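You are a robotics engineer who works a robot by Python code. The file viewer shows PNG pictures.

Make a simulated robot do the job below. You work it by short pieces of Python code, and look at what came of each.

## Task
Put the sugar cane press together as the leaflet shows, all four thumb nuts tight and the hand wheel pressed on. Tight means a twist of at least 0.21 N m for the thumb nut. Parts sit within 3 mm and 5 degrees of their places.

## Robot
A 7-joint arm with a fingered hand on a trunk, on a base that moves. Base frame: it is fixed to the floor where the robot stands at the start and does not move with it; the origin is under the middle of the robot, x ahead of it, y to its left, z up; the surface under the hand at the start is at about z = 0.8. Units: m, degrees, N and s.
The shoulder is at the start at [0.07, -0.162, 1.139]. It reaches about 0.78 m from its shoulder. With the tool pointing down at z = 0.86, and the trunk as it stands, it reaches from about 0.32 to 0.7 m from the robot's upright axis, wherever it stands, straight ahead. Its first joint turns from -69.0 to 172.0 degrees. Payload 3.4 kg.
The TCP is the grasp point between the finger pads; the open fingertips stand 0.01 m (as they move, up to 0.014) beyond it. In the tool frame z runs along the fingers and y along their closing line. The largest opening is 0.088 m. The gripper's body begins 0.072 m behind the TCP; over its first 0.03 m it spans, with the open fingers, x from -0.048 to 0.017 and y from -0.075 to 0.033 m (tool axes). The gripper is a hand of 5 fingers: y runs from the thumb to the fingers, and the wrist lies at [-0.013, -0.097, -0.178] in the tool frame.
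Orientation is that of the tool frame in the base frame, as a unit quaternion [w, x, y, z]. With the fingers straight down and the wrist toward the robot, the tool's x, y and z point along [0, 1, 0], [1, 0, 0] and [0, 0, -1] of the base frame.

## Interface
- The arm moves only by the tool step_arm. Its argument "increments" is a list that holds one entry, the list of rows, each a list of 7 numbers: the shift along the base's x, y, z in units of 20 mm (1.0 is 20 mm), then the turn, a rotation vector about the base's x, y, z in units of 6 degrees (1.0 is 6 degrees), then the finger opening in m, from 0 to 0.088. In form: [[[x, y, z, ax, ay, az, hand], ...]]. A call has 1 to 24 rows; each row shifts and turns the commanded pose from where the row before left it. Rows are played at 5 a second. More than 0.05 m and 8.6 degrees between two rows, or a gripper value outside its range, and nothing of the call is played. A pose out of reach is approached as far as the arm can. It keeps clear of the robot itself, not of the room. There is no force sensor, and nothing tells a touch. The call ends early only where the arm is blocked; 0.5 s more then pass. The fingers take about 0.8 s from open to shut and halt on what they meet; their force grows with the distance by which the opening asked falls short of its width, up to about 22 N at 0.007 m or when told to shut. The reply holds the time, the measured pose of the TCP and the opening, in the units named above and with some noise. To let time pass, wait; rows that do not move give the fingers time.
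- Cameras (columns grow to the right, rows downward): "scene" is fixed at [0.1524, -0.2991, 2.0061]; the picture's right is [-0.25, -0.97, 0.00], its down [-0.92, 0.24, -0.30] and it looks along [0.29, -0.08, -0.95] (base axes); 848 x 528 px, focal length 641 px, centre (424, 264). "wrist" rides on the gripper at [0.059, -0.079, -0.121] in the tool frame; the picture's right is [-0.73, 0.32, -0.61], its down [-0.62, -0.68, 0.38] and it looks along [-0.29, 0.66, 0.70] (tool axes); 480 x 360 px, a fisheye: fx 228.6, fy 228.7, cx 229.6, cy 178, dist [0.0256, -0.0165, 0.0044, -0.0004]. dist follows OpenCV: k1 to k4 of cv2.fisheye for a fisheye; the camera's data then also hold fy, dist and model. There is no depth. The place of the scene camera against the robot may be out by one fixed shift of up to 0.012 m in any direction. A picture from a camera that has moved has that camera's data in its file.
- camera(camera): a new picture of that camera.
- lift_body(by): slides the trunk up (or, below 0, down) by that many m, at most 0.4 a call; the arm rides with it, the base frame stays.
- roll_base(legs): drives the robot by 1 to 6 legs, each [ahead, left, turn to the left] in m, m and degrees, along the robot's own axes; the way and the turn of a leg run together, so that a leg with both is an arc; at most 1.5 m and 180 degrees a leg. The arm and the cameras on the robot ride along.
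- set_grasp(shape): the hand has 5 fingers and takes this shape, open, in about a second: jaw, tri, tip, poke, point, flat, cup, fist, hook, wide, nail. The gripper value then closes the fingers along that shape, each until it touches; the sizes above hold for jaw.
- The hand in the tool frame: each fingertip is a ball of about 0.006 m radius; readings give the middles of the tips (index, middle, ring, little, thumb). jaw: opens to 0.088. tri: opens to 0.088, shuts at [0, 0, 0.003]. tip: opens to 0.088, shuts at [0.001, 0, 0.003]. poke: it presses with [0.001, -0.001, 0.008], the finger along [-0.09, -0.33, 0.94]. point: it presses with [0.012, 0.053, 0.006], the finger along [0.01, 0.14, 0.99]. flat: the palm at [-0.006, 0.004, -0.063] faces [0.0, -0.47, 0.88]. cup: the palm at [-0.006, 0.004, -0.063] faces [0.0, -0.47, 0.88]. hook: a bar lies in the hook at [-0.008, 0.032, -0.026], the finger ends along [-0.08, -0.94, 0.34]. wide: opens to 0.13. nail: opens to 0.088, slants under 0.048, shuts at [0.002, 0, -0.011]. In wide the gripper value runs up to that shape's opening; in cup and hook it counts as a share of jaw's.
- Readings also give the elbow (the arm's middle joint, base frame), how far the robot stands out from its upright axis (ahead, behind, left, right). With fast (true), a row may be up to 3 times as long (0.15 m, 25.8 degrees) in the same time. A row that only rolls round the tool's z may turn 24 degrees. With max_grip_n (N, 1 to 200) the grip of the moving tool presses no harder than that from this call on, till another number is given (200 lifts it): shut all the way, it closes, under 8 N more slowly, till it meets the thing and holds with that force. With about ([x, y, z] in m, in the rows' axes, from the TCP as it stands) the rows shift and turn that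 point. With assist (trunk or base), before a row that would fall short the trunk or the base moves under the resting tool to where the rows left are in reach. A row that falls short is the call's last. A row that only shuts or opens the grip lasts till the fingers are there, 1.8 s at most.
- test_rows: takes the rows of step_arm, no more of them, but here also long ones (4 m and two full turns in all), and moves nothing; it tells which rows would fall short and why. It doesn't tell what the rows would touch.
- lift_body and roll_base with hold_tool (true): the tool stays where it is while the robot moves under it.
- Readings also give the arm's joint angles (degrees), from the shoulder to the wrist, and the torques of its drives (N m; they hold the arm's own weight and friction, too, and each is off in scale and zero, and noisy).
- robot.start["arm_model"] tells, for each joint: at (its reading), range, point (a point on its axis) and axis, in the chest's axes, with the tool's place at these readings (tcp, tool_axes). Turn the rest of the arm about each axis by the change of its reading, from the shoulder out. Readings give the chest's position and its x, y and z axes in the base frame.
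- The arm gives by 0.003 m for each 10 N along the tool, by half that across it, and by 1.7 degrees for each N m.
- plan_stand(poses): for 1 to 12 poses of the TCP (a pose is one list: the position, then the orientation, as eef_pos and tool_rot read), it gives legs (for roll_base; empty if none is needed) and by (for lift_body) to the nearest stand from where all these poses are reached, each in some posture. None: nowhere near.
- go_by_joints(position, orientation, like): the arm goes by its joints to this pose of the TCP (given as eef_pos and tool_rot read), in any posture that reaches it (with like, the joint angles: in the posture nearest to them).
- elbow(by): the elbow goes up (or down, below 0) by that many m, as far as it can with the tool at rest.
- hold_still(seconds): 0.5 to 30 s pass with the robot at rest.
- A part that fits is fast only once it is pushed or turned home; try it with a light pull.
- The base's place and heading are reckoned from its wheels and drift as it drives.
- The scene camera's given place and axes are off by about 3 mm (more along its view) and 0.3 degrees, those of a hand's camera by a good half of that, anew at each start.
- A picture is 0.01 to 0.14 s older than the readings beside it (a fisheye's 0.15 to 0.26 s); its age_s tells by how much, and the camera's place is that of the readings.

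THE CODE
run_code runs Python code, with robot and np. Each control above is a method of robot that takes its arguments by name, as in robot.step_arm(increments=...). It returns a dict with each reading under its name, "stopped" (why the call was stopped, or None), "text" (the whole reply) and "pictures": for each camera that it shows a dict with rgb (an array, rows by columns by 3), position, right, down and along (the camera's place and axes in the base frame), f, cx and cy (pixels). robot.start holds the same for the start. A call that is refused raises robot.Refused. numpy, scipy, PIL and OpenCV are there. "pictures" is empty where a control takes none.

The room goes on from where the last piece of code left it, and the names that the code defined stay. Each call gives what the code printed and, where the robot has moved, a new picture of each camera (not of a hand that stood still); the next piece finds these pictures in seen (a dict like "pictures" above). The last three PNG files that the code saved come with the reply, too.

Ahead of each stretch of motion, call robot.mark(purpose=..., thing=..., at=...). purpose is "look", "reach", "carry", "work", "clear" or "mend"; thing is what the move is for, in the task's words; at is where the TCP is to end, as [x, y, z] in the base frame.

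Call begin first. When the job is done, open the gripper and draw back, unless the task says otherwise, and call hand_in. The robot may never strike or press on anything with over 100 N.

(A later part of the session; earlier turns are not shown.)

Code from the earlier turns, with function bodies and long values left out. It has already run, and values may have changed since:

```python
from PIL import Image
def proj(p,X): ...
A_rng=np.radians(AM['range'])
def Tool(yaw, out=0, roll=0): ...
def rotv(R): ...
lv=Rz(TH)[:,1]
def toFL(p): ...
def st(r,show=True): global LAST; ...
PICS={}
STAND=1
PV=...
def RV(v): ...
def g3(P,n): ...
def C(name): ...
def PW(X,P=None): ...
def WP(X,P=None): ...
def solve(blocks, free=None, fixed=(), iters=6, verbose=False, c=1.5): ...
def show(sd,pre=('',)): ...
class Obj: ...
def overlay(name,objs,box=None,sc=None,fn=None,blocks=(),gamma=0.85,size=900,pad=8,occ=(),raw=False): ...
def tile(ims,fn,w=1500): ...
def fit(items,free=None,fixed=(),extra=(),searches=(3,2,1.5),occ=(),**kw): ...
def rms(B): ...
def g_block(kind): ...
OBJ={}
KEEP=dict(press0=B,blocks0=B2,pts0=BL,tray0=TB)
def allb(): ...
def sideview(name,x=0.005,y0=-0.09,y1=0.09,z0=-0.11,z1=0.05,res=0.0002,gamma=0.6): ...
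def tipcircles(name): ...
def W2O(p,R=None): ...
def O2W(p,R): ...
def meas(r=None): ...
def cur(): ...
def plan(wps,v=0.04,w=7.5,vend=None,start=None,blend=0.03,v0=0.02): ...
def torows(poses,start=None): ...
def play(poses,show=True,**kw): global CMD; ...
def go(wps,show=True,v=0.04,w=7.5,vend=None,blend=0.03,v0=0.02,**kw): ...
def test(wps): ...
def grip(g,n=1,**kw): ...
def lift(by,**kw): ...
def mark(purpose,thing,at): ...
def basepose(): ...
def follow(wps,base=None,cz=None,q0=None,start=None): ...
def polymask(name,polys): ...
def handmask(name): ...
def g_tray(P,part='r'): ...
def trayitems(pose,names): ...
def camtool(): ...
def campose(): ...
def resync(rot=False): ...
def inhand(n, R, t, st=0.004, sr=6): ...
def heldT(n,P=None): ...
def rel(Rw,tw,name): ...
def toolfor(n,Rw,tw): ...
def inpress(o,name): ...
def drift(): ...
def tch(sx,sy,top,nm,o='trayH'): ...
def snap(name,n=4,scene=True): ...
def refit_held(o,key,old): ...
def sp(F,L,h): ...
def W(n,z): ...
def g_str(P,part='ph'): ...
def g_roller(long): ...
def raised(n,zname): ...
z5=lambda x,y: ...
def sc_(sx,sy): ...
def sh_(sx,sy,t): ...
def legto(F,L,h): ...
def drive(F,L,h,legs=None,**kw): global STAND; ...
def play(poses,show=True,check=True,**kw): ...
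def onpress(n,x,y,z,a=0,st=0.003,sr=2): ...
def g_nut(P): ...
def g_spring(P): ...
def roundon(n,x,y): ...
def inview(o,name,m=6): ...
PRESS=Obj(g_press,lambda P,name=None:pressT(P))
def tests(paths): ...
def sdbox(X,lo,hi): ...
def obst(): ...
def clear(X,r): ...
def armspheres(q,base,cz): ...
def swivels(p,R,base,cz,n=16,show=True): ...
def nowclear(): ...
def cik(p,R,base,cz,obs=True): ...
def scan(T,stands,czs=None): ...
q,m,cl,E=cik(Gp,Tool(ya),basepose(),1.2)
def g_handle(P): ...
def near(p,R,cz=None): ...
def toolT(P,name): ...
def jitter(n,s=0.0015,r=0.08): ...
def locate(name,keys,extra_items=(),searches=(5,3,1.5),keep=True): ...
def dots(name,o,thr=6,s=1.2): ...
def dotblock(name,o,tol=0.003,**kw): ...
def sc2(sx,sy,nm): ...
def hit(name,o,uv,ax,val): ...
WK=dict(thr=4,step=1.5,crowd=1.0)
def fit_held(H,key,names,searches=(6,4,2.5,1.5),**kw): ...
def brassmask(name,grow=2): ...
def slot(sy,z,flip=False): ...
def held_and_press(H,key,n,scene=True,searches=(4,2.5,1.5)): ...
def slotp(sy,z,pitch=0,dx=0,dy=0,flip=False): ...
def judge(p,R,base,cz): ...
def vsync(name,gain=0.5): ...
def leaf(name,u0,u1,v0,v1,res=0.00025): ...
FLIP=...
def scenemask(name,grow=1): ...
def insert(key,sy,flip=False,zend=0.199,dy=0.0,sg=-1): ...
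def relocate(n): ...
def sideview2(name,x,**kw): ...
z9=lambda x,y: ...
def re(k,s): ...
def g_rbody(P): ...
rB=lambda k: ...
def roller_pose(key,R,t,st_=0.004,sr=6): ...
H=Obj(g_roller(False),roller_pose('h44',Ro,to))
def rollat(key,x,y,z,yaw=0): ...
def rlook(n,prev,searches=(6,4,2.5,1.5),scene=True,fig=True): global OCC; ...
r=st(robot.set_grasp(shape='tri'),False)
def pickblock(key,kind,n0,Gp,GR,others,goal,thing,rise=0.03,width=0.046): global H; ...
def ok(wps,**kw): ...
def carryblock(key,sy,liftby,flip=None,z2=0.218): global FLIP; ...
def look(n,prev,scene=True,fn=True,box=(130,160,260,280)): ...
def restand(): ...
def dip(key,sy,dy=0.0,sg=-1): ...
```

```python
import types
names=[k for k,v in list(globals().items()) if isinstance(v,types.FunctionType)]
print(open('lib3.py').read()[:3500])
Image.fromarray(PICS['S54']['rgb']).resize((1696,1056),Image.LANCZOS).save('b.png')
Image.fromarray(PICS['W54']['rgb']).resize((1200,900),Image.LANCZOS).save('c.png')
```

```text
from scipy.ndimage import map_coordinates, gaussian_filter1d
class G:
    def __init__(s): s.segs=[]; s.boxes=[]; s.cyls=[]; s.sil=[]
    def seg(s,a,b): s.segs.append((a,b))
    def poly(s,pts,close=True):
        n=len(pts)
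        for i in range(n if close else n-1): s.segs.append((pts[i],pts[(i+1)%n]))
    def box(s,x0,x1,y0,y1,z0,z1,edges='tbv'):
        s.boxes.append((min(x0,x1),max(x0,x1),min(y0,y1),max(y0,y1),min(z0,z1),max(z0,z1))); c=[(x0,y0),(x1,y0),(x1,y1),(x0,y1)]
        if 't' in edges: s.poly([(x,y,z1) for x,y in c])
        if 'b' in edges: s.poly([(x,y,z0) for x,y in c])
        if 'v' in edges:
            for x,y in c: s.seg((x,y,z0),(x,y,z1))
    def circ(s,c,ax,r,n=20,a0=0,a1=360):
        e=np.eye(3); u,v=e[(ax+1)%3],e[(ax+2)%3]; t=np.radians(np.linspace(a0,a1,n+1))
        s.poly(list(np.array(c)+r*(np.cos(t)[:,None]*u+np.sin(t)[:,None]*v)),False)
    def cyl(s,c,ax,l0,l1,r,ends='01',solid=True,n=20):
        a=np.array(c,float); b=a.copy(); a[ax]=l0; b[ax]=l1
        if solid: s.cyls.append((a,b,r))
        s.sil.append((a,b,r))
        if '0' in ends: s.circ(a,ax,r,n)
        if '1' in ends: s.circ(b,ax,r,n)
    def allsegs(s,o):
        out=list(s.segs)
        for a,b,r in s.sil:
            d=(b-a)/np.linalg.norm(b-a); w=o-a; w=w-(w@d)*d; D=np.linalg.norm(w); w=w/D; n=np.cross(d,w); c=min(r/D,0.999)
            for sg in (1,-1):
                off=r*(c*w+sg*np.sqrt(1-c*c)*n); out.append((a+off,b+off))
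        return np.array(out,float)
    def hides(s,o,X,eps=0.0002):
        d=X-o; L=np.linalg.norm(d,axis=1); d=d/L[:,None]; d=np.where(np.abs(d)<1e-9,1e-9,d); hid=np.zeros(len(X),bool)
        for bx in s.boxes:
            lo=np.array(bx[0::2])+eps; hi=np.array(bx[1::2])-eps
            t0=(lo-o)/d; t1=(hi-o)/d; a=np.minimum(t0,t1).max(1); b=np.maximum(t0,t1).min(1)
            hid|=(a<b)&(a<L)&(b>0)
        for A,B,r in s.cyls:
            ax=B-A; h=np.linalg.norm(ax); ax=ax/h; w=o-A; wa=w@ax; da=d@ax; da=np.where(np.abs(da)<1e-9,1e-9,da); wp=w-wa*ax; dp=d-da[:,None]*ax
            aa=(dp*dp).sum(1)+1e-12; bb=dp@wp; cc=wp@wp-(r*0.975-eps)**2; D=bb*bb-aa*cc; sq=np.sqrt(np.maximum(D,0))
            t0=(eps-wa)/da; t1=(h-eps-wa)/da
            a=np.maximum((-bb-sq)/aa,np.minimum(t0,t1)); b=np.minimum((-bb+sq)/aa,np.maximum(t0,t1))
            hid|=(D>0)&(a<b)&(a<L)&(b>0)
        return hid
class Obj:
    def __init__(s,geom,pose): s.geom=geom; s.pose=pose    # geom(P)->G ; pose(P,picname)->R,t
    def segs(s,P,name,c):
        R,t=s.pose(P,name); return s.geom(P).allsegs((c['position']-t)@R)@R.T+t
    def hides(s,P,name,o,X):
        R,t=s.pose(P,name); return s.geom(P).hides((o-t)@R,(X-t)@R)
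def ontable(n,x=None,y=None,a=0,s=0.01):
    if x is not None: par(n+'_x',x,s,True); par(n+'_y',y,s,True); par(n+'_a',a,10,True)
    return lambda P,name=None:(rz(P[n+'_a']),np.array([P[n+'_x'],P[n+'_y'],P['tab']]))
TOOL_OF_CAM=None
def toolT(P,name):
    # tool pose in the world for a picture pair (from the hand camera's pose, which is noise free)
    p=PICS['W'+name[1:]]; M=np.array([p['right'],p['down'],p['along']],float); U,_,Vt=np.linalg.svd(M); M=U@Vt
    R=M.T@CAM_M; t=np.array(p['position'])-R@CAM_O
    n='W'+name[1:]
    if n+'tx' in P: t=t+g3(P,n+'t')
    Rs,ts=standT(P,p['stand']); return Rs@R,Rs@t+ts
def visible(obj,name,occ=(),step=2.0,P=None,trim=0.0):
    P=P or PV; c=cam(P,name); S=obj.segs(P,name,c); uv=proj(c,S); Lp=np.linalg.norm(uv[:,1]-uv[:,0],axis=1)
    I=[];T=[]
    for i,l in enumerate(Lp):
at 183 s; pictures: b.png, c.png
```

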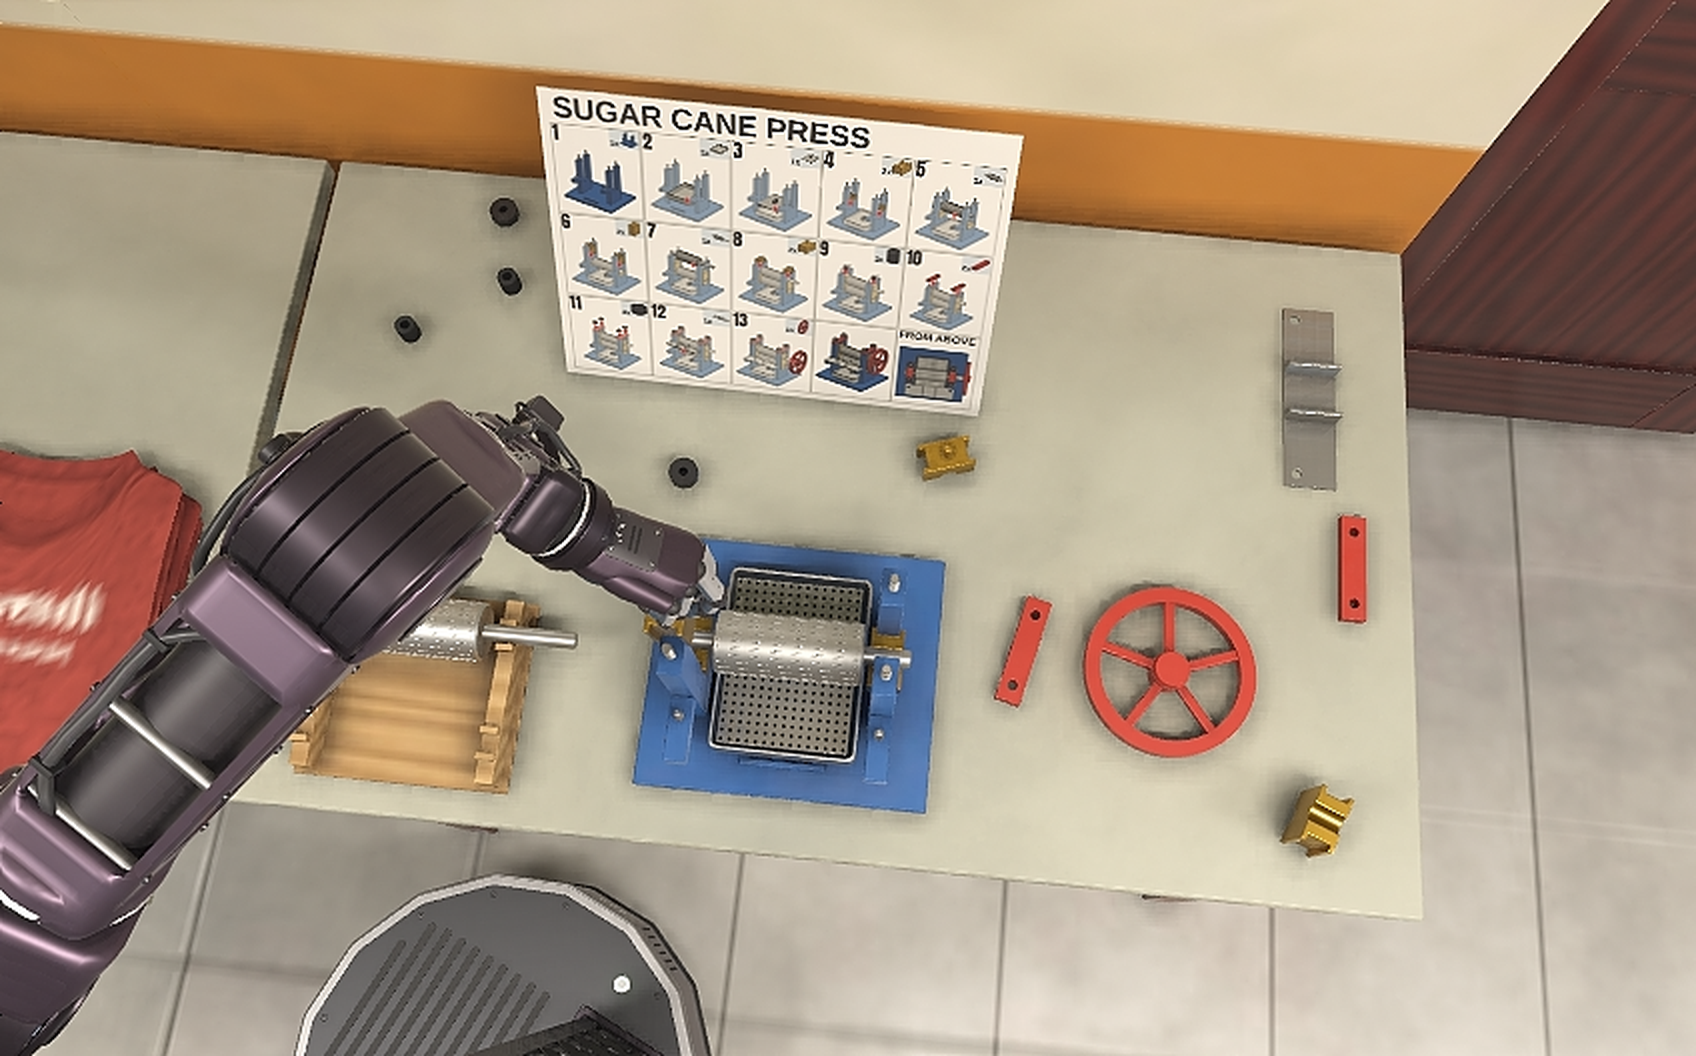

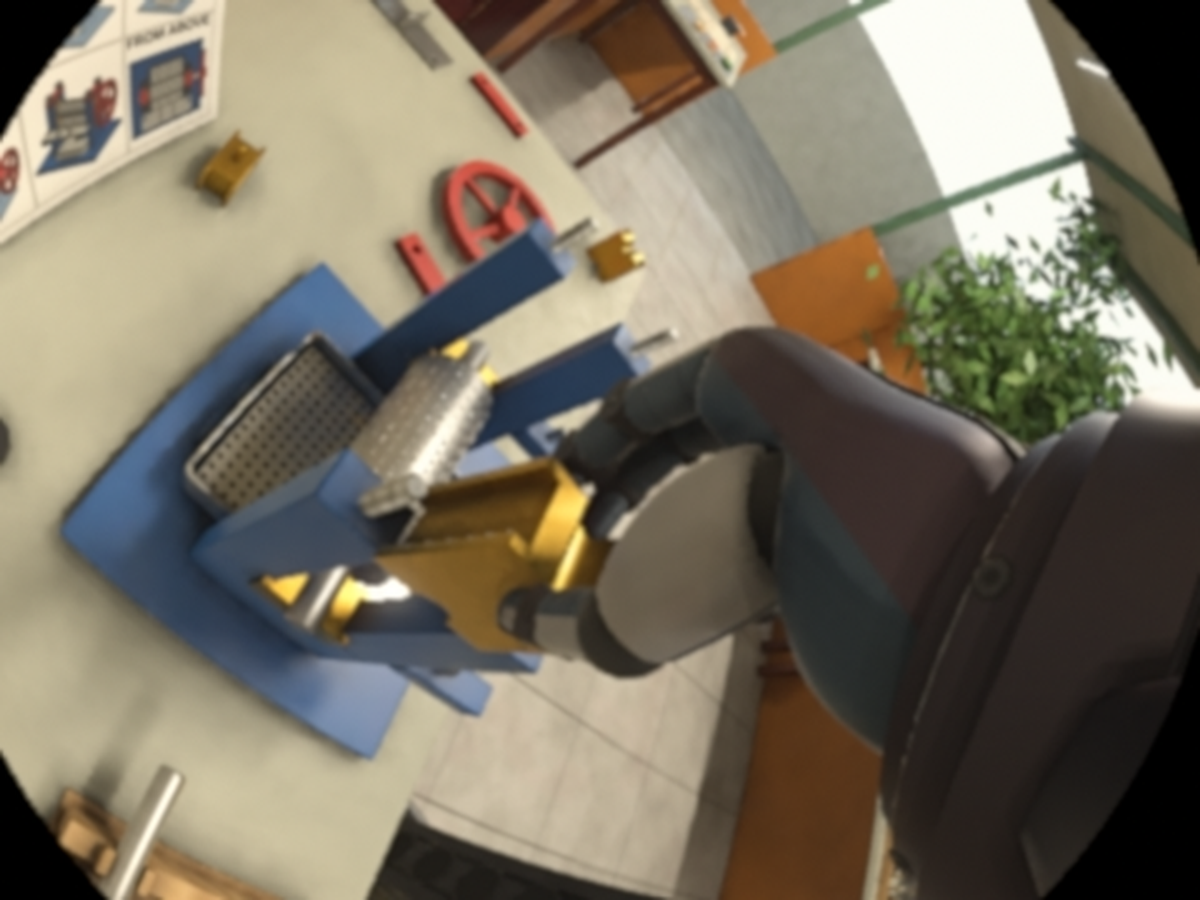

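```python
mark('carry','middle bearing block (left)',toolfor('h54',*slotp(1,0.144,0,flip=FLIP))[0])
ps=[]; s=tuple(CMD)
for wp in (toolfor('h54',*slotp(1,0.2055,-5.5,dx=-0.0014,flip=FLIP)),toolfor('h54',*slotp(1,0.198,-1.5,dx=-0.001,flip=FLIP))):
    ps+=plan([wp],v=0.003,w=4,vend=0.003,start=s); s=ps[-1]
play(ps); print(LAST['fingertips']); B=look('55','54')
```

```text
t 184.9 stop None pos [0.43, -0.2307, 1.0508] q [-0.019, 0.975, -0.178, -0.136] w 0.0205 
  j [33.9, 124.8, -106.4, 109.2, 85.7, -58.5, 137.1] tau [-3.44, 11.58, 1.21, -2.48, -0.58, -1.16, 0.01] elb [0.3826, -0.1337, 1.459] base [0.0897, 0.184, 45.6] cz 1.3366
  rows 4 err mm [-0.3 -3.4  4.3] deg [-0.02  0.2  -0.3 ]
[[0.0076, 0.0172, 0.0027], [-0.0076, 0.0174, 0.0028], [-0.0214, -0.0037, -0.0549], [-0.0312, -0.0048, -0.0586], [0.0007, -0.0178, 0.0024]]
W55tx=-0.4(0.3)  W55ty=3.6(0.2)  W55tz=0.7(0.3)
  rot [ 0.12 -0.05 -0.06] W55:606/0.56
W55tx=-0.7(0.3)  W55ty=3.4(0.2)  W55tz=0.5(0.3)  h55_rx=1.09(0.26)  h55_ry=-1.94(0.37)  h55_rz=1.55(0.31)  h55_tx=2.1(0.3)  h55_ty=0.9(0.2)  h55_tz=-0.4(0.3)
W55:189/0.30 W55:617/0.53 S55:35/0.41
IN PRESS [  1.6  85.6 199.3] [ 1.  -3.4  1.2]
at 185 s; pictures: scene, wrist, a.png
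```

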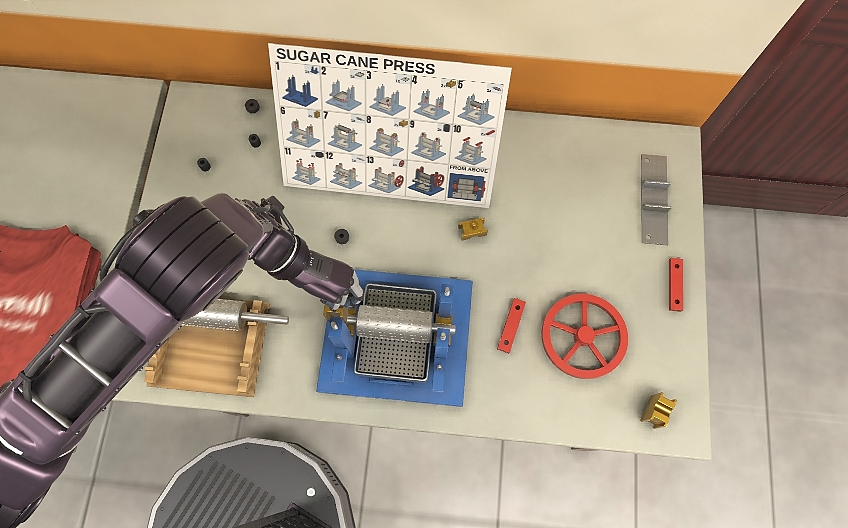

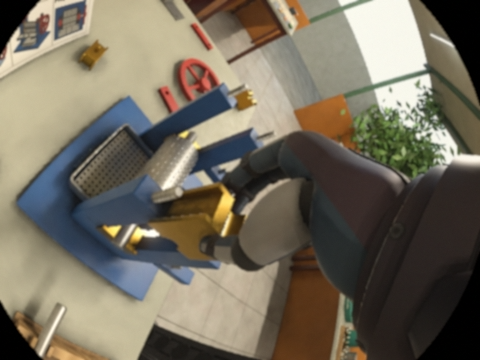

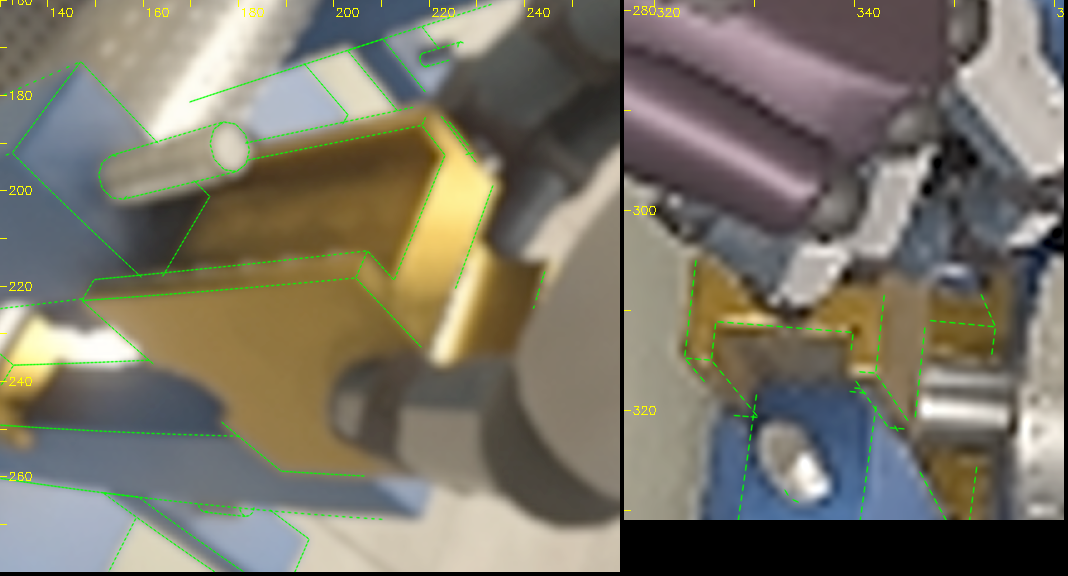

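```python
vsync('W55',0.5)
a=toolfor('h55',*slotp(1,0.190,-0.8,dx=0.0003,flip=FLIP)); b=toolfor('h55',*slotp(1,0.170,0,flip=FLIP)); c=toolfor('h55',*slotp(1,0.146,0,flip=FLIP))
print(WP(c[0]),near(*c))
go([a,b,c],v=0.009,w=3,v0=0.005,vend=0.005,blend=0.0); print(LAST['fingertips']); B=look('56','55')
```

```text
vsync mm [ 0.4 -0.3  1.6] deg [-0.08  0.08 -0.36]
[0.0027 0.0849 0.1931] (array([  32.,  112., -110.,   99.,   91.,  -54.,  137.]), 26, array([47., 47., 47.]), array([ 0.42 , -0.128,  1.41 ]))
t 187.0 stop None pos [0.4325, -0.2315, 0.9952] q [-0.017, 0.968, -0.189, -0.165] w 0.0205 
  j [34.5, 113.6, -111.6, 100.8, 88.6, -56.2, 138.1] tau [-3.28, 12.34, 0.78, -1.42, -0.16, -1.21, 0.0] elb [0.4184, -0.1315, 1.4142] base [0.0897, 0.184, 45.6] cz 1.3366
  rows 7 err mm [ 0.6 -3.6  0.4] deg [ 0.01  0.01 -0.01]
[[0.0076, 0.0172, 0.0027], [-0.0067, 0.0178, 0.0033], [-0.0214, -0.0037, -0.0549], [-0.0312, -0.0048, -0.0586], [0.0012, -0.0189, 0.0026]]
W56tx=-1.0(0.3)  W56ty=3.2(0.2)  W56tz=-0.3(0.2)
  rot [ 0.11  0.05 -0.11] W56:615/0.43
W56tx=-1.1(0.3)  W56ty=3.1(0.2)  W56tz=-0.4(0.2)  h56_rx=0.48(0.31)  h56_ry=-1.82(0.45)  h56_rz=0.25(0.33)  h56_tx=1.8(0.5)  h56_ty=0.6(0.3)  h56_tz=-0.5(0.5)
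W56:132/0.25 W56:614/0.43 S56:14/0.47
IN PRESS [  1.5  85.2 146. ] [ 0.4 -2.   0.1]
at 187 s; pictures: scene, wrist, a.png
```

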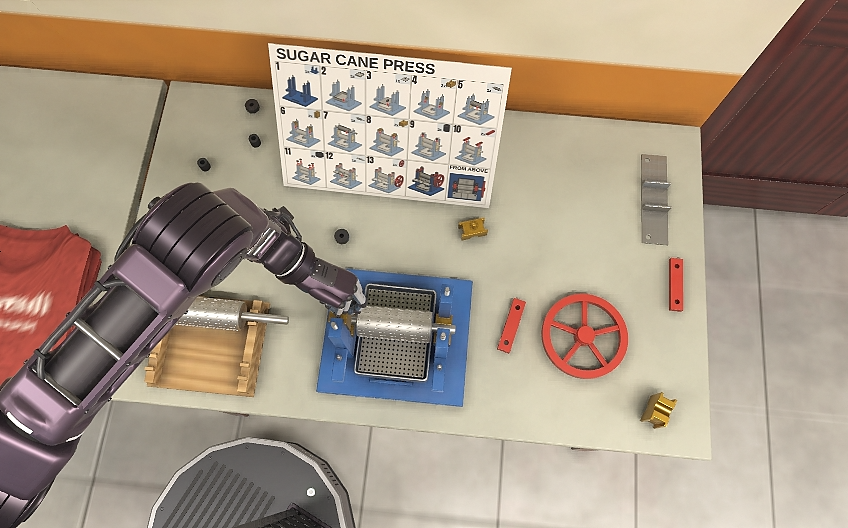

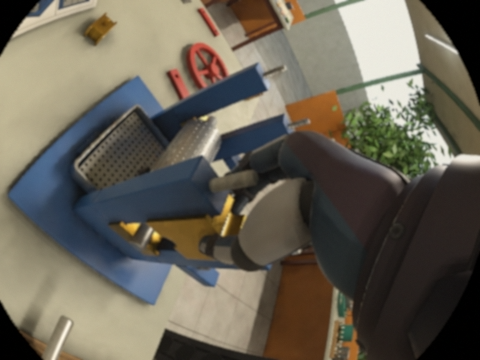

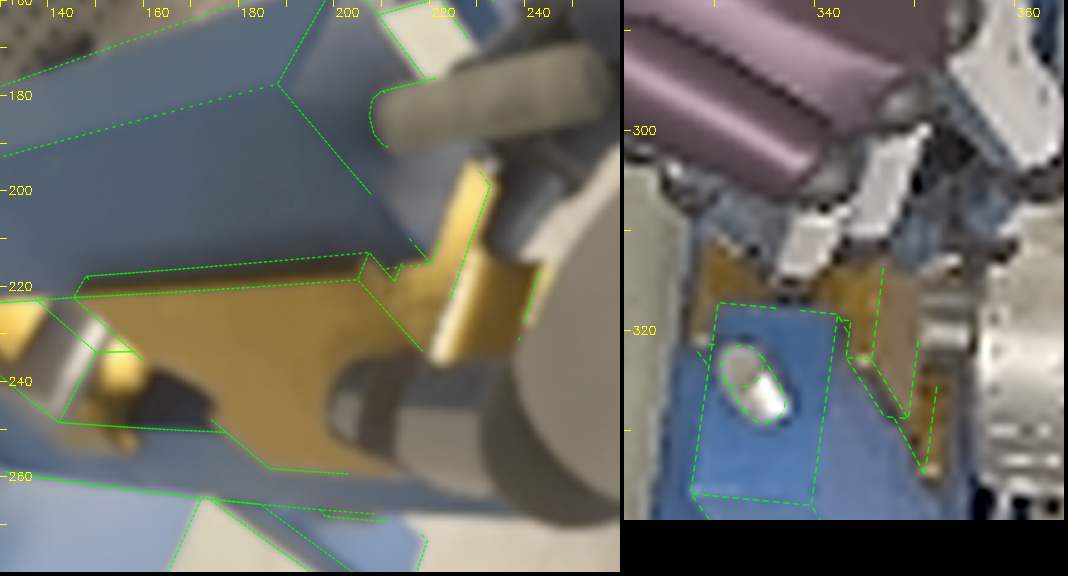

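```python
mark('clear','middle bearing block (left)',cur()[0]+[0,0,0.07])
grip(0.038); snap('57'); brassmask('W57'); scenemask('S57')
locate('W57',['press'],searches=(6,4,2.5,1.5))
OBJ['mLP']=Obj(g_block('m'),onpress('mLP',0,0.085,0.102))
tile([overlay('W57',[OBJ['mLP'],PRESS],box=(90,170,240,290),size=700,gamma=0.7,raw=True)],'a.png',1600)
```

```text
t 188.5 stop None pos [0.4313, -0.2303, 0.9964] q [-0.016, 0.968, -0.19, -0.165] w 0.038 
  j [34.5, 113.5, -111.7, 100.8, 88.7, -56.2, 138.1] tau [-2.02, 10.62, 1.31, -1.62, -0.22, -0.52, 0.0] elb [0.4189, -0.1313, 1.4129] base [0.0897, 0.184, 45.6] cz 1.337
  rows 1 err mm [-0.6 -2.4  1.6] deg [-0.12  0.04 -0.1 ]
W57tx=-0.8(0.3)  W57ty=3.4(0.2)  W57tz=-0.6(0.2)
  rot [ 0.14  0.04 -0.14] W57:613/0.46
at 188 s; pictures: scene, wrist, a.png
```

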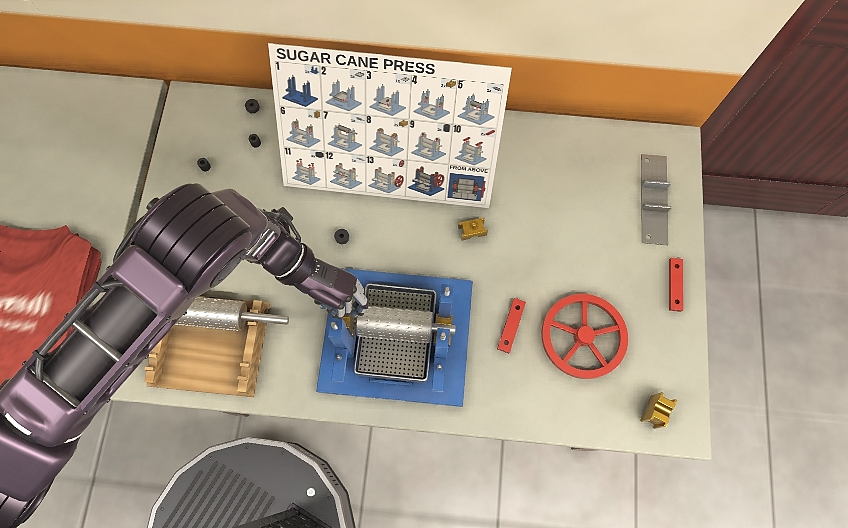

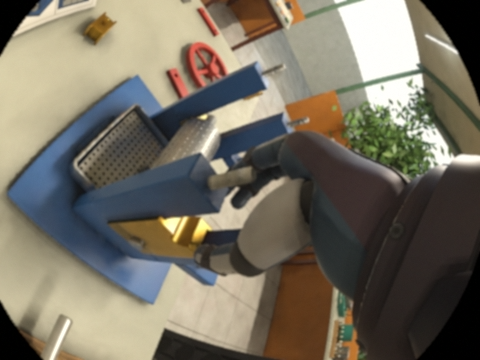

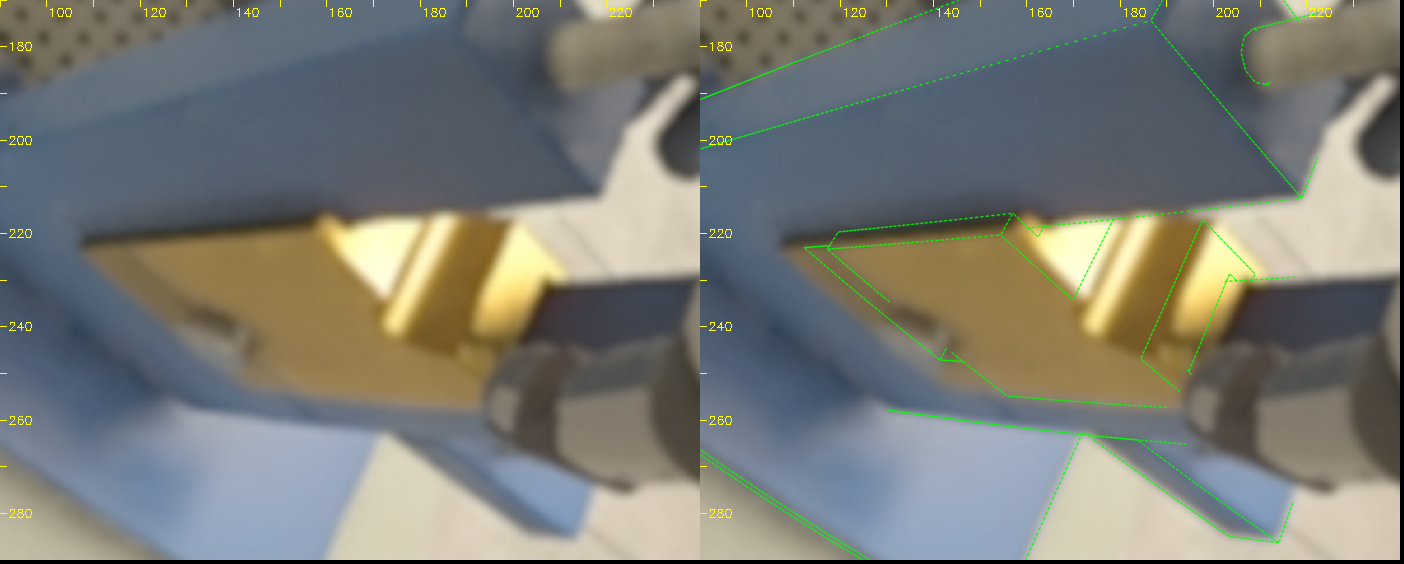

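```python
sd,B=fit([(OBJ['mLP'],'W57',WK)],free=['mLP'],occ=[PRESS],searches=(4,2.5,1.5)); show(sd); rms(B)
print(toFL(W('mR',0)),PV['mR_a'])
T={'p47':(W('mR',0.047),Tool(47.3,0,-13)),'i70':(PW([0,-0.085,0.193]),Tool(69.7,0,-13)),'i70h':(PW([0,-0.085,0.29]),Tool(69.7,0,-13))}
scan(T,[(F,L,h) for F in(0.0,-0.08) for L in(-0.5,-0.4,-0.3,-0.2) for h in(-40,-20,0,20)])
print()
T={'p-133':(W('mR',0.047),Tool(-132.7,0,-13)),'i-110':(PW([0,-0.085,0.193]),Tool(-110.3,0,-13)),'ih':(PW([0,-0.085,0.29]),Tool(-110.3,0,-13))}
scan(T,[(F,L,h) for F in(0.0,) for L in(-0.4,-0.3,-0.2,-0.1) for h in(-20,0,20,40)])
```

```text
mLP_rx=0.80(0.39)  mLP_ry=-0.90(0.62)  mLP_rz=-0.79(0.44)  mLP_tx=1.0(1.1)  mLP_ty=85.9(0.6)  mLP_tz=105.4(0.9)
W57:154/0.35
[ 0.3838 -0.6372  0.8   ] -43.00266546369101
(0.0, -0.5, -40) p47:m29 c124/124 z1.20 | i70:-- | i70h:--
(0.0, -0.5, -20) p47:m25 c124/124 z1.25 | i70:-- | i70h:--
(0.0, -0.5, 0) p47:m28 c124/124 z1.30 | i70:m33 c50/50 z1.00 | i70h:m27 c139/139 z1.05
(0.0, -0.5, 20) p47:m26 c124/124 z1.30 | i70:m26 c50/50 z1.00 | i70h:m25 c139/139 z1.05
(0.0, -0.4, -40) p47:m25 c124/124 z1.00 | i70:-- | i70h:--
(0.0, -0.4, -20) p47:m25 c124/124 z1.20 | i70:m30 c50/50 z1.00 | i70h:m25 c139/139 z1.05
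(0.0, -0.4, 0) p47:m29 c124/124 z1.25 | i70:m30 c50/50 z1.00 | i70h:m29 c139/139 z1.05
(0.0, -0.4, 20) p47:m29 c124/124 z1.25 | i70:m26 c50/50 z1.05 | i70h:m26 c139/139 z1.15
(0.0, -0.3, -40) p47:m27 c124/124 z1.00 | i70:m23 c50/50 z1.05 | i70h:m23 c139/139 z1.15
(0.0, -0.3, -20) p47:m29 c124/124 z1.00 | i70:m31 c50/50 z1.00 | i70h:m25 c139/139 z1.05
(0.0, -0.3, 0) p47:m27 c124/124 z1.15 | i70:m28 c50/50 z1.00 | i70h:m28 c139/139 z1.10
(0.0, -0.3, 20) p47:m21 c124/124 z1.40 | i70:m25 c50/50 z1.00 | i70h:m25 c139/139 z1.10
(0.0, -0.2, -40) p47:m26 c124/124 z1.10 | i70:m28 c50/50 z1.05 | i70h:m29 c139/139 z1.15
(0.0, -0.2, -20) p47:m27 c124/124 z1.10 | i70:m26 c50/50 z1.00 | i70h:m26 c139/139 z1.10
(0.0, -0.2, 0) p47:m26 c124/124 z1.15 | i70:m28 c50/50 z1.30 | i70h:m28 c139/139 z1.40
(0.0, -0.2, 20) p47:m11 c124/124 z1.05 | i70:m27 c50/50 z1.35 | i70h:m27 c139/139 z1.45
(-0.08, -0.5, -40) p47:m38 c124/124 z1.00 | i70:-- | i70h:--
(-0.08, -0.5, -20) p47:m25 c114/124 z1.10 | i70:-- | i70h:--
(-0.08, -0.5, 0) p47:m25 c124/124 z1.20 | i70:m26 c50/50 z1.00 | i70h:m27 c139/139 z1.10
(-0.08, -0.5, 20) p47:m30 c124/124 z1.25 | i70:m25 c50/50 z1.00 | i70h:m25 c139/139 z1.10
(-0.08, -0.4, -40) p47:m36 c124/124 z1.00 | i70:-- | i70h:--
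(-0.08, -0.4, -20) p47:m28 c122/124 z1.00 | i70:m25 c50/50 z1.10 | i70h:m26 c139/139 z1.20
(-0.08, -0.4, 0) p47:m26 c124/124 z1.10 | i70:m27 c50/50 z1.00 | i70h:m27 c139/139 z1.10
(-0.08, -0.4, 20) p47:m33 c124/124 z1.40 | i70:m27 c50/50 z1.10 | i70h:m28 c139/139 z1.20
(-0.08, -0.3, -40) p47:m27 c124/124 z1.00 | i70:-- | i70h:--
(-0.08, -0.3, -20) p47:m29 c124/124 z1.00 | i70:m29 c50/50 z1.05 | i70h:m29 c139/139 z1.15
(-0.08, -0.3, 0) p47:m28 c124/124 z1.00 | i70:m29 c50/50 z1.05 | i70h:m25 c139/139 z1.10
(-0.08, -0.3, 20) p47:m26 c124/124 z1.40 | i70:m31 c50/50 z1.05 | i70h:m25 c139/139 z1.10
(-0.08, -0.2, -40) p47:m23 c124/124 z1.20 | i70:m25 c50/50 z1.15 | i70h:m25 c139/139 z1.25
(-0.08, -0.2, -20) p47:m25 c124/124 z1.15 | i70:m25 c50/50 z1.05 | i70h:m26 c139/139 z1.15
(-0.08, -0.2, 0) p47:m25 c124/124 z1.25 | i70:m25 c50/50 z1.10 | i70h:m26 c139/139 z1.20
(-0.08, -0.2, 20) p47:m17 c124/124 z1.15 | i70:m25 c50/50 z1.05 | i70h:m25 c139/139 z1.15

(0.0, -0.4, -20) p-133:m10 c124/124 z1.45 | i-110:-- | ih:--
(0.0, -0.4, 0) p-133:m15 c124/124 z1.45 | i-110:-- | ih:--
(0.0, -0.4, 20) p-133:m14 c124/124 z1.45 | i-110:-- | ih:--
(0.0, -0.4, 40) p-133:m22 c124/124 z1.45 | i-110:m3 c50/50 z1.45 | ih:m0 c139/139 z1.30
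(0.0, -0.3, -20) p-133:m11 c124/124 z1.40 | i-110:-- | ih:--
(0.0, -0.3, 0) p-133:m23 c124/124 z1.45 | i-110:-- | ih:--
(0.0, -0.3, 20) p-133:m31 c124/124 z1.45 | i-110:m3 c50/50 z1.45 | ih:--
(0.0, -0.3, 40) p-133:m30 c124/124 z1.15 | i-110:m9 c50/50 z1.25 | ih:m10 c139/139 z1.35
(0.0, -0.2, -20) p-133:m17 c124/124 z1.40 | i-110:-- | ih:--
(0.0, -0.2, 0) p-133:m25 c124/124 z1.40 | i-110:m2 c50/50 z1.45 | ih:m0 c139/139 z1.40
(0.0, -0.2, 20) p-133:m31 c124/124 z1.15 | i-110:m6 c50/50 z1.45 | ih:m5 c139/139 z1.35
(0.0, -0.2, 40) p-133:m21 c124/124 z1.35 | i-110:m14 c50/50 z1.25 | ih:m14 c139/139 z1.35
(0.0, -0.1, -20) p-133:m14 c124/124 z1.30 | i-110:m2 c50/50 z1.45 | ih:m1 c139/139 z1.40
(0.0, -0.1, 0) p-133:m25 c124/124 z1.10 | i-110:m5 c50/50 z1.45 | ih:m0 c139/139 z1.45
(0.0, -0.1, 20) p-133:m25 c124/124 z1.05 | i-110:m14 c50/50 z1.30 | ih:m13 c139/139 z1.40
(0.0, -0.1, 40) p-133:m21 c85/104 z1.25 | i-110:m20 c50/50 z1.25 | ih:m20 c139/139 z1.35
at 188 s; pictures: none, as the robot has not moved
```

```python
T={'p-133':(W('mR',0.047),Tool(-132.7,0,-13)),'ph':(W('mR',0.12),Tool(-132.7,0,-13)),'i-110':(PW([0,-0.085,0.193]),Tool(-110.3,0,-13)),'ih':(PW([0,-0.085,0.29]),Tool(-110.3,0,-13))}
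for cz in (1.25,1.337):
    print(cz); scan(T,[(0.015,L,h) for L in(-0.15,-0.1,-0.05,0.0) for h in(25,35,45)],czs=[cz])
r=cik(*T['p-133'],sp(0.015,-0.1,38),1.3); q,m,cl,E=r; ok_=(m>8); print(np.c_[q[ok_].round(),m[ok_].round(),cl[ok_].round(),E[ok_].round(2)])
```

```text
1.25
(0.015, -0.15, 25) p-133:m39 c124/124 z1.25 | ph:m38 c197/197 z1.25 | i-110:m11 c50/50 z1.25 | ih:m3 c139/139 z1.25
(0.015, -0.15, 35) p-133:m8 c124/124 z1.25 | ph:m13 c197/197 z1.25 | i-110:m13 c50/50 z1.25 | ih:m5 c139/139 z1.25
(0.015, -0.15, 45) p-133:m20 c95/110 z1.25 | ph:m12 c127/127 z1.25 | i-110:m16 c50/50 z1.25 | ih:m5 c139/139 z1.25
(0.015, -0.1, 25) p-133:m16 c124/124 z1.25 | ph:m26 c197/197 z1.25 | i-110:m15 c50/50 z1.25 | ih:m4 c139/139 z1.25
(0.015, -0.1, 35) p-133:m14 c105/124 z1.25 | ph:m13 c154/197 z1.25 | i-110:m17 c50/50 z1.25 | ih:m7 c139/139 z1.25
(0.015, -0.1, 45) p-133:m20 c93/101 z1.25 | ph:m19 c57/71 z1.25 | i-110:m19 c50/50 z1.25 | ih:m6 c139/139 z1.25
(0.015, -0.05, 25) p-133:m17 c124/124 z1.25 | ph:m11 c197/197 z1.25 | i-110:m17 c50/50 z1.25 | ih:m8 c139/139 z1.25
(0.015, -0.05, 35) p-133:-- | ph:m19 c89/192 z1.25 | i-110:m21 c50/50 z1.25 | ih:m7 c139/139 z1.25
(0.015, -0.05, 45) p-133:-- | ph:-- | i-110:m19 c50/50 z1.25 | ih:m5 c139/139 z1.25
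(0.015, 0.0, 25) p-133:-- | ph:-- | i-110:m18 c50/50 z1.25 | ih:m7 c139/139 z1.25
(0.015, 0.0, 35) p-133:-- | ph:-- | i-110:m20 c50/50 z1.25 | ih:m6 c139/139 z1.25
(0.015, 0.0, 45) p-133:-- | ph:-- | i-110:m18 c50/50 z1.25 | ih:m3 c139/139 z1.25
1.337
(0.015, -0.15, 25) p-133:m44 c124/124 z1.34 | ph:m11 c197/197 z1.34 | i-110:m5 c50/50 z1.34 | ih:m11 c139/139 z1.34
(0.015, -0.15, 35) p-133:m19 c124/124 z1.34 | ph:m7 c197/197 z1.34 | i-110:m8 c50/50 z1.34 | ih:m14 c139/139 z1.34
(0.015, -0.15, 45) p-133:-- | ph:m19 c160/174 z1.34 | i-110:m12 c50/50 z1.34 | ih:m16 c139/139 z1.34
(0.015, -0.1, 25) p-133:-- | ph:m14 c197/197 z1.34 | i-110:m8 c50/50 z1.34 | ih:m15 c139/139 z1.34
(0.015, -0.1, 35) p-133:-- | ph:m15 c168/197 z1.34 | i-110:m10 c50/50 z1.34 | ih:m16 c139/139 z1.34
(0.015, -0.1, 45) p-133:-- | ph:-- | i-110:m13 c50/50 z1.34 | ih:m18 c139/139 z1.34
(0.015, -0.05, 25) p-133:-- | ph:-- | i-110:m12 c50/50 z1.34 | ih:m16 c139/139 z1.34
(0.015, -0.05, 35) p-133:-- | ph:-- | i-110:m14 c50/50 z1.34 | ih:m19 c139/139 z1.34
(0.015, -0.05, 45) p-133:-- | ph:-- | i-110:m16 c50/50 z1.34 | ih:m18 c139/139 z1.34
(0.015, 0.0, 25) p-133:-- | ph:-- | i-110:m17 c50/50 z1.34 | ih:m17 c139/139 z1.34
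(0.015, 0.0, 35) p-133:-- | ph:-- | i-110:m19 c50/50 z1.34 | ih:m18 c139/139 z1.34
(0.015, 0.0, 45) p-133:-- | ph:-- | i-110:m22 c50/50 z1.34 | ih:m16 c139/139 z1.34
Traceback (most recent call last):
  File "code103", line 4, in <module>
    r=cik(*T['p-133'],sp(0.015,-0.1,38),1.3); q,m,cl,E=r; ok_=(m>8); print(np.c_[q[ok_].round(),m[ok_].round(),cl[ok_].round(),E[ok_].round(2)])
                                              ^^^^^^^^
TypeError: cannot unpack non-iterable NoneType object
at 188 s; pictures: none, as the robot has not moved
```

```python
def post(p,R,s,cz,mm=5):
    r=cik(p,R,sp(*s),cz)
    if r is None: print('  none'); return
    q,m,cl,E=r; k=(m>mm)&(q[:,1]>0)
    for a,b,c,d in zip(q[k],m[k],cl[k],E[k]): print('  ',a.round().astype(int),int(b),int(c),d.round(2))
print(np.degrees(A_rng).round().T)
s=(0.015,-0.16,42)
for k,cz in(('p-133',1.27),('ph',1.27),('i-110',1.27),('ih',1.33)):
    print(k); post(*T[k],s,cz)
```

```text
[[ -66.  -23. -147.    2. -164.  -81. -172.]
 [ 170.  147.  147.  144.  164.   81.  172.]]
p-133
   [ -8  38 140  59 -57 -73  44] 6 59 [ 0.21 -0.42  1.04]
   [ -10   74 -137   59 -141  -30   52] 10 115 [ 0.28 -0.47  1.17]
   [ -22   77 -118   59 -154  -28   59] 10 124 [ 0.28 -0.48  1.19]
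ph
   [  -9   88 -135   72 -144  -28   45] 12 167 [ 0.3  -0.47  1.24]
   [  81  137 -140   72   81  -62  114] 6 197 [ 0.11 -0.54  1.28]
   [  85  141 -136   72   75  -67  113] 6 197 [ 0.09 -0.54  1.27]
i-110
   [  75    1  101  121 -102  -63   33] 18 50 [ 0.36 -0.05  1.19]
   [  81    2  106  121 -106  -56   35] 23 50 [ 0.37 -0.05  1.22]
   [  88    4  110  121 -111  -49   38] 23 50 [ 0.38 -0.06  1.25]
   [  94    7  114  121 -117  -42   42] 23 50 [ 0.38 -0.07  1.28]
   [  99   10  118  121 -125  -36   48] 23 50 [ 0.39 -0.08  1.31]
   [ 105   13  122  121 -136  -30   57] 23 50 [ 0.39 -0.1   1.33]
   [ 110   16  125  121 -150  -25   70] 13 50 [ 0.4  -0.12  1.36]
   [126  29 134 121 152 -25 123] 12 50 [ 0.39 -0.2   1.41]
   [132  33 136 121 137 -29 136] 11 50 [ 0.39 -0.23  1.42]
   [137  38 137 121 126 -35 145] 9 50 [ 0.38 -0.26  1.43]
   [-37 137 -41 121 118 -41 152] 9 50 [ 0.38 -0.29  1.43]
   [-31 133 -41 121 112 -48 156] 14 50 [ 0.37 -0.33  1.43]
   [-25 128 -41 121 107 -55 159] 12 50 [ 0.36 -0.36  1.42]
   [-17 123 -42 121 102 -62 161] 10 50 [ 0.35 -0.38  1.41]
   [ -9 118 -45 121  99 -69 163] 9 50 [ 0.33 -0.41  1.39]
ih
   [  75    1   93  123 -104  -69   28] 12 139 [ 0.36 -0.05  1.25]
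   [  81    2   98  123 -108  -62   31] 19 139 [ 0.37 -0.05  1.28]
   [  88    3  102  123 -113  -55   34] 21 139 [ 0.37 -0.05  1.31]
   [  94    4  106  123 -118  -48   38] 21 139 [ 0.38 -0.06  1.34]
   [ 100    6  111  123 -125  -42   43] 21 139 [ 0.38 -0.07  1.37]
   [ 106    9  115  123 -134  -36   51] 21 139 [ 0.38 -0.09  1.4 ]
   [ 112   12  118  123 -145  -31   61] 18 139 [ 0.38 -0.1   1.43]
   [135  26 130 123 149 -30 122] 14 139 [ 0.37 -0.21  1.51]
   [140  31 132 123 137 -34 133] 15 139 [ 0.37 -0.24  1.51]
   [146  35 133 123 127 -40 142] 13 139 [ 0.36 -0.27  1.52]
   [152  39 135 123 120 -46 148] 12 139 [ 0.35 -0.3   1.52]
   [158  44 135 123 114 -53 152] 11 139 [ 0.34 -0.33  1.52]
   [-16 131 -45 123 109 -60 155] 15 139 [ 0.33 -0.36  1.51]
   [ -8 127 -46 123 105 -67 158] 14 139 [ 0.32 -0.39  1.49]
   [  0 122 -48 123 102 -74 160] 6 139 [ 0.31 -0.42  1.48]
at 188 s; pictures: none, as the robot has not moved
```

```python
p,R=cur(); mark('clear','middle bearing block (left)',p+[0,0,0.095])
go([(p+[0,0,0.05],R,0.046),(p+[0,0,0.095],R,0.046)],v=0.03,v0=0.01,vend=0.015)
snap('58'); brassmask('W58'); locate('W58',['press'],searches=(6,4,2.5,1.5))
sd,B=fit([(OBJ['mLP'],'W58',WK),(OBJ['mLP'],'W57',WK)],free=['mLP'],occ=[PRESS],searches=(4,2.5,1.5)); show(sd); rms(B)
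tile([overlay('W58',[OBJ['mLP'],OBJ['lL'],PRESS],box=(80,170,200,270),size=700,gamma=0.7,raw=True)],'a.png',1600)
T={'p47':(W('mR',0.047),Tool(47,0,-13)),'ph':(W('mR',0.12),Tool(47,0,-13)),'i70':(PW([0,-0.085,0.193]),Tool(69.7,0,-13)),'i70h':(PW([0,-0.085,0.29]),Tool(69.7,0,-13))}
for cz in (1.15,1.25,1.337):
    print(cz); scan(T,[(0.0,L,h) for L in(-0.3,-0.25,-0.2) for h in(-10,0,10)],czs=[cz])
```

```text
t 190.0 stop None pos [0.4325, -0.2311, 1.0906] q [-0.016, 0.968, -0.19, -0.165] w 0.0443 
  j [31.8, 129.8, -99.9, 109.0, 92.4, -66.1, 129.2] tau [-2.21, 9.86, 2.13, -2.03, -0.32, -0.48, 0.07] elb [0.3713, -0.1279, 1.4821] base [0.0897, 0.184, 45.6] cz 1.3352
  rows 5 err mm [ 0.6 -3.2  0.8] deg [-0.12  0.04 -0.1 ]
W58tx=0.4(0.3)  W58ty=3.5(0.3)  W58tz=-0.2(0.4)
  rot [ 0.11 -0.04 -0.12] W58:635/0.52
mLP_rx=0.74(0.32)  mLP_ry=-0.82(0.52)  mLP_rz=-0.64(0.34)  mLP_tx=2.0(0.7)  mLP_ty=86.4(0.4)  mLP_tz=106.5(0.6)
W58:99/0.24 W57:155/0.35
1.15
(0.0, -0.3, -10) p47:m33 c124/124 z1.15 | ph:m28 c197/197 z1.15 | i70:m32 c50/50 z1.15 | i70h:m33 c139/139 z1.15
(0.0, -0.3, 0) p47:m27 c124/124 z1.15 | ph:m22 c197/197 z1.15 | i70:m25 c50/50 z1.15 | i70h:m29 c139/139 z1.15
(0.0, -0.3, 10) p47:m17 c124/124 z1.15 | ph:m11 c197/197 z1.15 | i70:m19 c50/50 z1.15 | i70h:m22 c139/139 z1.15
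(0.0, -0.25, -10) p47:m32 c124/124 z1.15 | ph:m29 c197/197 z1.15 | i70:m29 c50/50 z1.15 | i70h:m32 c139/139 z1.15
(0.0, -0.25, 0) p47:m26 c124/124 z1.15 | ph:m22 c197/197 z1.15 | i70:m23 c50/50 z1.15 | i70h:m28 c139/139 z1.15
(0.0, -0.25, 10) p47:m15 c124/124 z1.15 | ph:m11 c197/197 z1.15 | i70:m17 c50/50 z1.15 | i70h:m22 c139/139 z1.15
(0.0, -0.2, -10) p47:m26 c124/124 z1.15 | ph:m25 c197/197 z1.15 | i70:m28 c50/50 z1.15 | i70h:m26 c139/139 z1.15
(0.0, -0.2, 0) p47:m27 c124/124 z1.15 | ph:m23 c197/197 z1.15 | i70:m22 c50/50 z1.15 | i70h:m22 c139/139 z1.15
(0.0, -0.2, 10) p47:m17 c124/124 z1.15 | ph:m13 c197/197 z1.15 | i70:m18 c50/50 z1.15 | i70h:m23 c139/139 z1.15
1.25
(0.0, -0.3, -10) p47:m27 c124/124 z1.25 | ph:m29 c197/197 z1.25 | i70:m34 c50/50 z1.25 | i70h:m32 c139/139 z1.25
(0.0, -0.3, 0) p47:m8 c124/124 z1.25 | ph:m27 c197/197 z1.25 | i70:m27 c50/50 z1.25 | i70h:m25 c139/139 z1.25
(0.0, -0.3, 10) p47:m9 c124/124 z1.25 | ph:m17 c197/197 z1.25 | i70:m21 c50/50 z1.25 | i70h:m19 c139/139 z1.25
(0.0, -0.25, -10) p47:m26 c124/124 z1.25 | ph:m24 c197/197 z1.25 | i70:m31 c50/50 z1.25 | i70h:m29 c139/139 z1.25
(0.0, -0.25, 0) p47:m3 c124/124 z1.25 | ph:m25 c197/197 z1.25 | i70:m25 c50/50 z1.25 | i70h:m23 c139/139 z1.25
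(0.0, -0.25, 10) p47:m12 c124/124 z1.25 | ph:m17 c197/197 z1.25 | i70:m20 c50/50 z1.25 | i70h:m17 c139/139 z1.25
(0.0, -0.2, -10) p47:m27 c124/124 z1.25 | ph:m22 c197/197 z1.25 | i70:m30 c50/50 z1.25 | i70h:m28 c139/139 z1.25
(0.0, -0.2, 0) p47:m6 c124/124 z1.25 | ph:m23 c197/197 z1.25 | i70:m24 c50/50 z1.25 | i70h:m22 c139/139 z1.25
(0.0, -0.2, 10) p47:m13 c124/124 z1.25 | ph:m19 c197/197 z1.25 | i70:m20 c50/50 z1.25 | i70h:m17 c139/139 z1.25
1.337
(0.0, -0.3, -10) p47:m44 c124/124 z1.34 | ph:m30 c197/197 z1.34 | i70:m42 c50/50 z1.34 | i70h:m34 c139/139 z1.34
(0.0, -0.3, 0) p47:m29 c124/124 z1.34 | ph:m7 c197/197 z1.34 | i70:m35 c50/50 z1.34 | i70h:m27 c139/139 z1.34
(0.0, -0.3, 10) p47:m15 c124/124 z1.34 | ph:m9 c197/197 z1.34 | i70:m29 c50/50 z1.34 | i70h:m21 c139/139 z1.34
(0.0, -0.25, -10) p47:m37 c124/124 z1.34 | ph:m29 c197/197 z1.34 | i70:m39 c50/50 z1.34 | i70h:m31 c139/139 z1.34
(0.0, -0.25, 0) p47:m28 c124/124 z1.34 | ph:m5 c197/197 z1.34 | i70:m33 c50/50 z1.34 | i70h:m24 c139/139 z1.34
(0.0, -0.25, 10) p47:m16 c124/124 z1.34 | ph:m9 c197/197 z1.34 | i70:m27 c50/50 z1.34 | i70h:m19 c139/139 z1.34
(0.0, -0.2, -10) p47:m29 c124/124 z1.34 | ph:m30 c197/197 z1.34 | i70:m38 c50/50 z1.34 | i70h:m30 c139/139 z1.34
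(0.0, -0.2, 0) p47:m25 c124/124 z1.34 | ph:m7 c197/197 z1.34 | i70:m32 c50/50 z1.34 | i70h:m24 c139/139 z1.34
(0.0, -0.2, 10) p47:m22 c124/124 z1.34 | ph:m13 c197/197 z1.34 | i70:m28 c50/50 z1.34 | i70h:m19 c139/139 z1.34
at 190 s; pictures: scene, wrist, a.png
```

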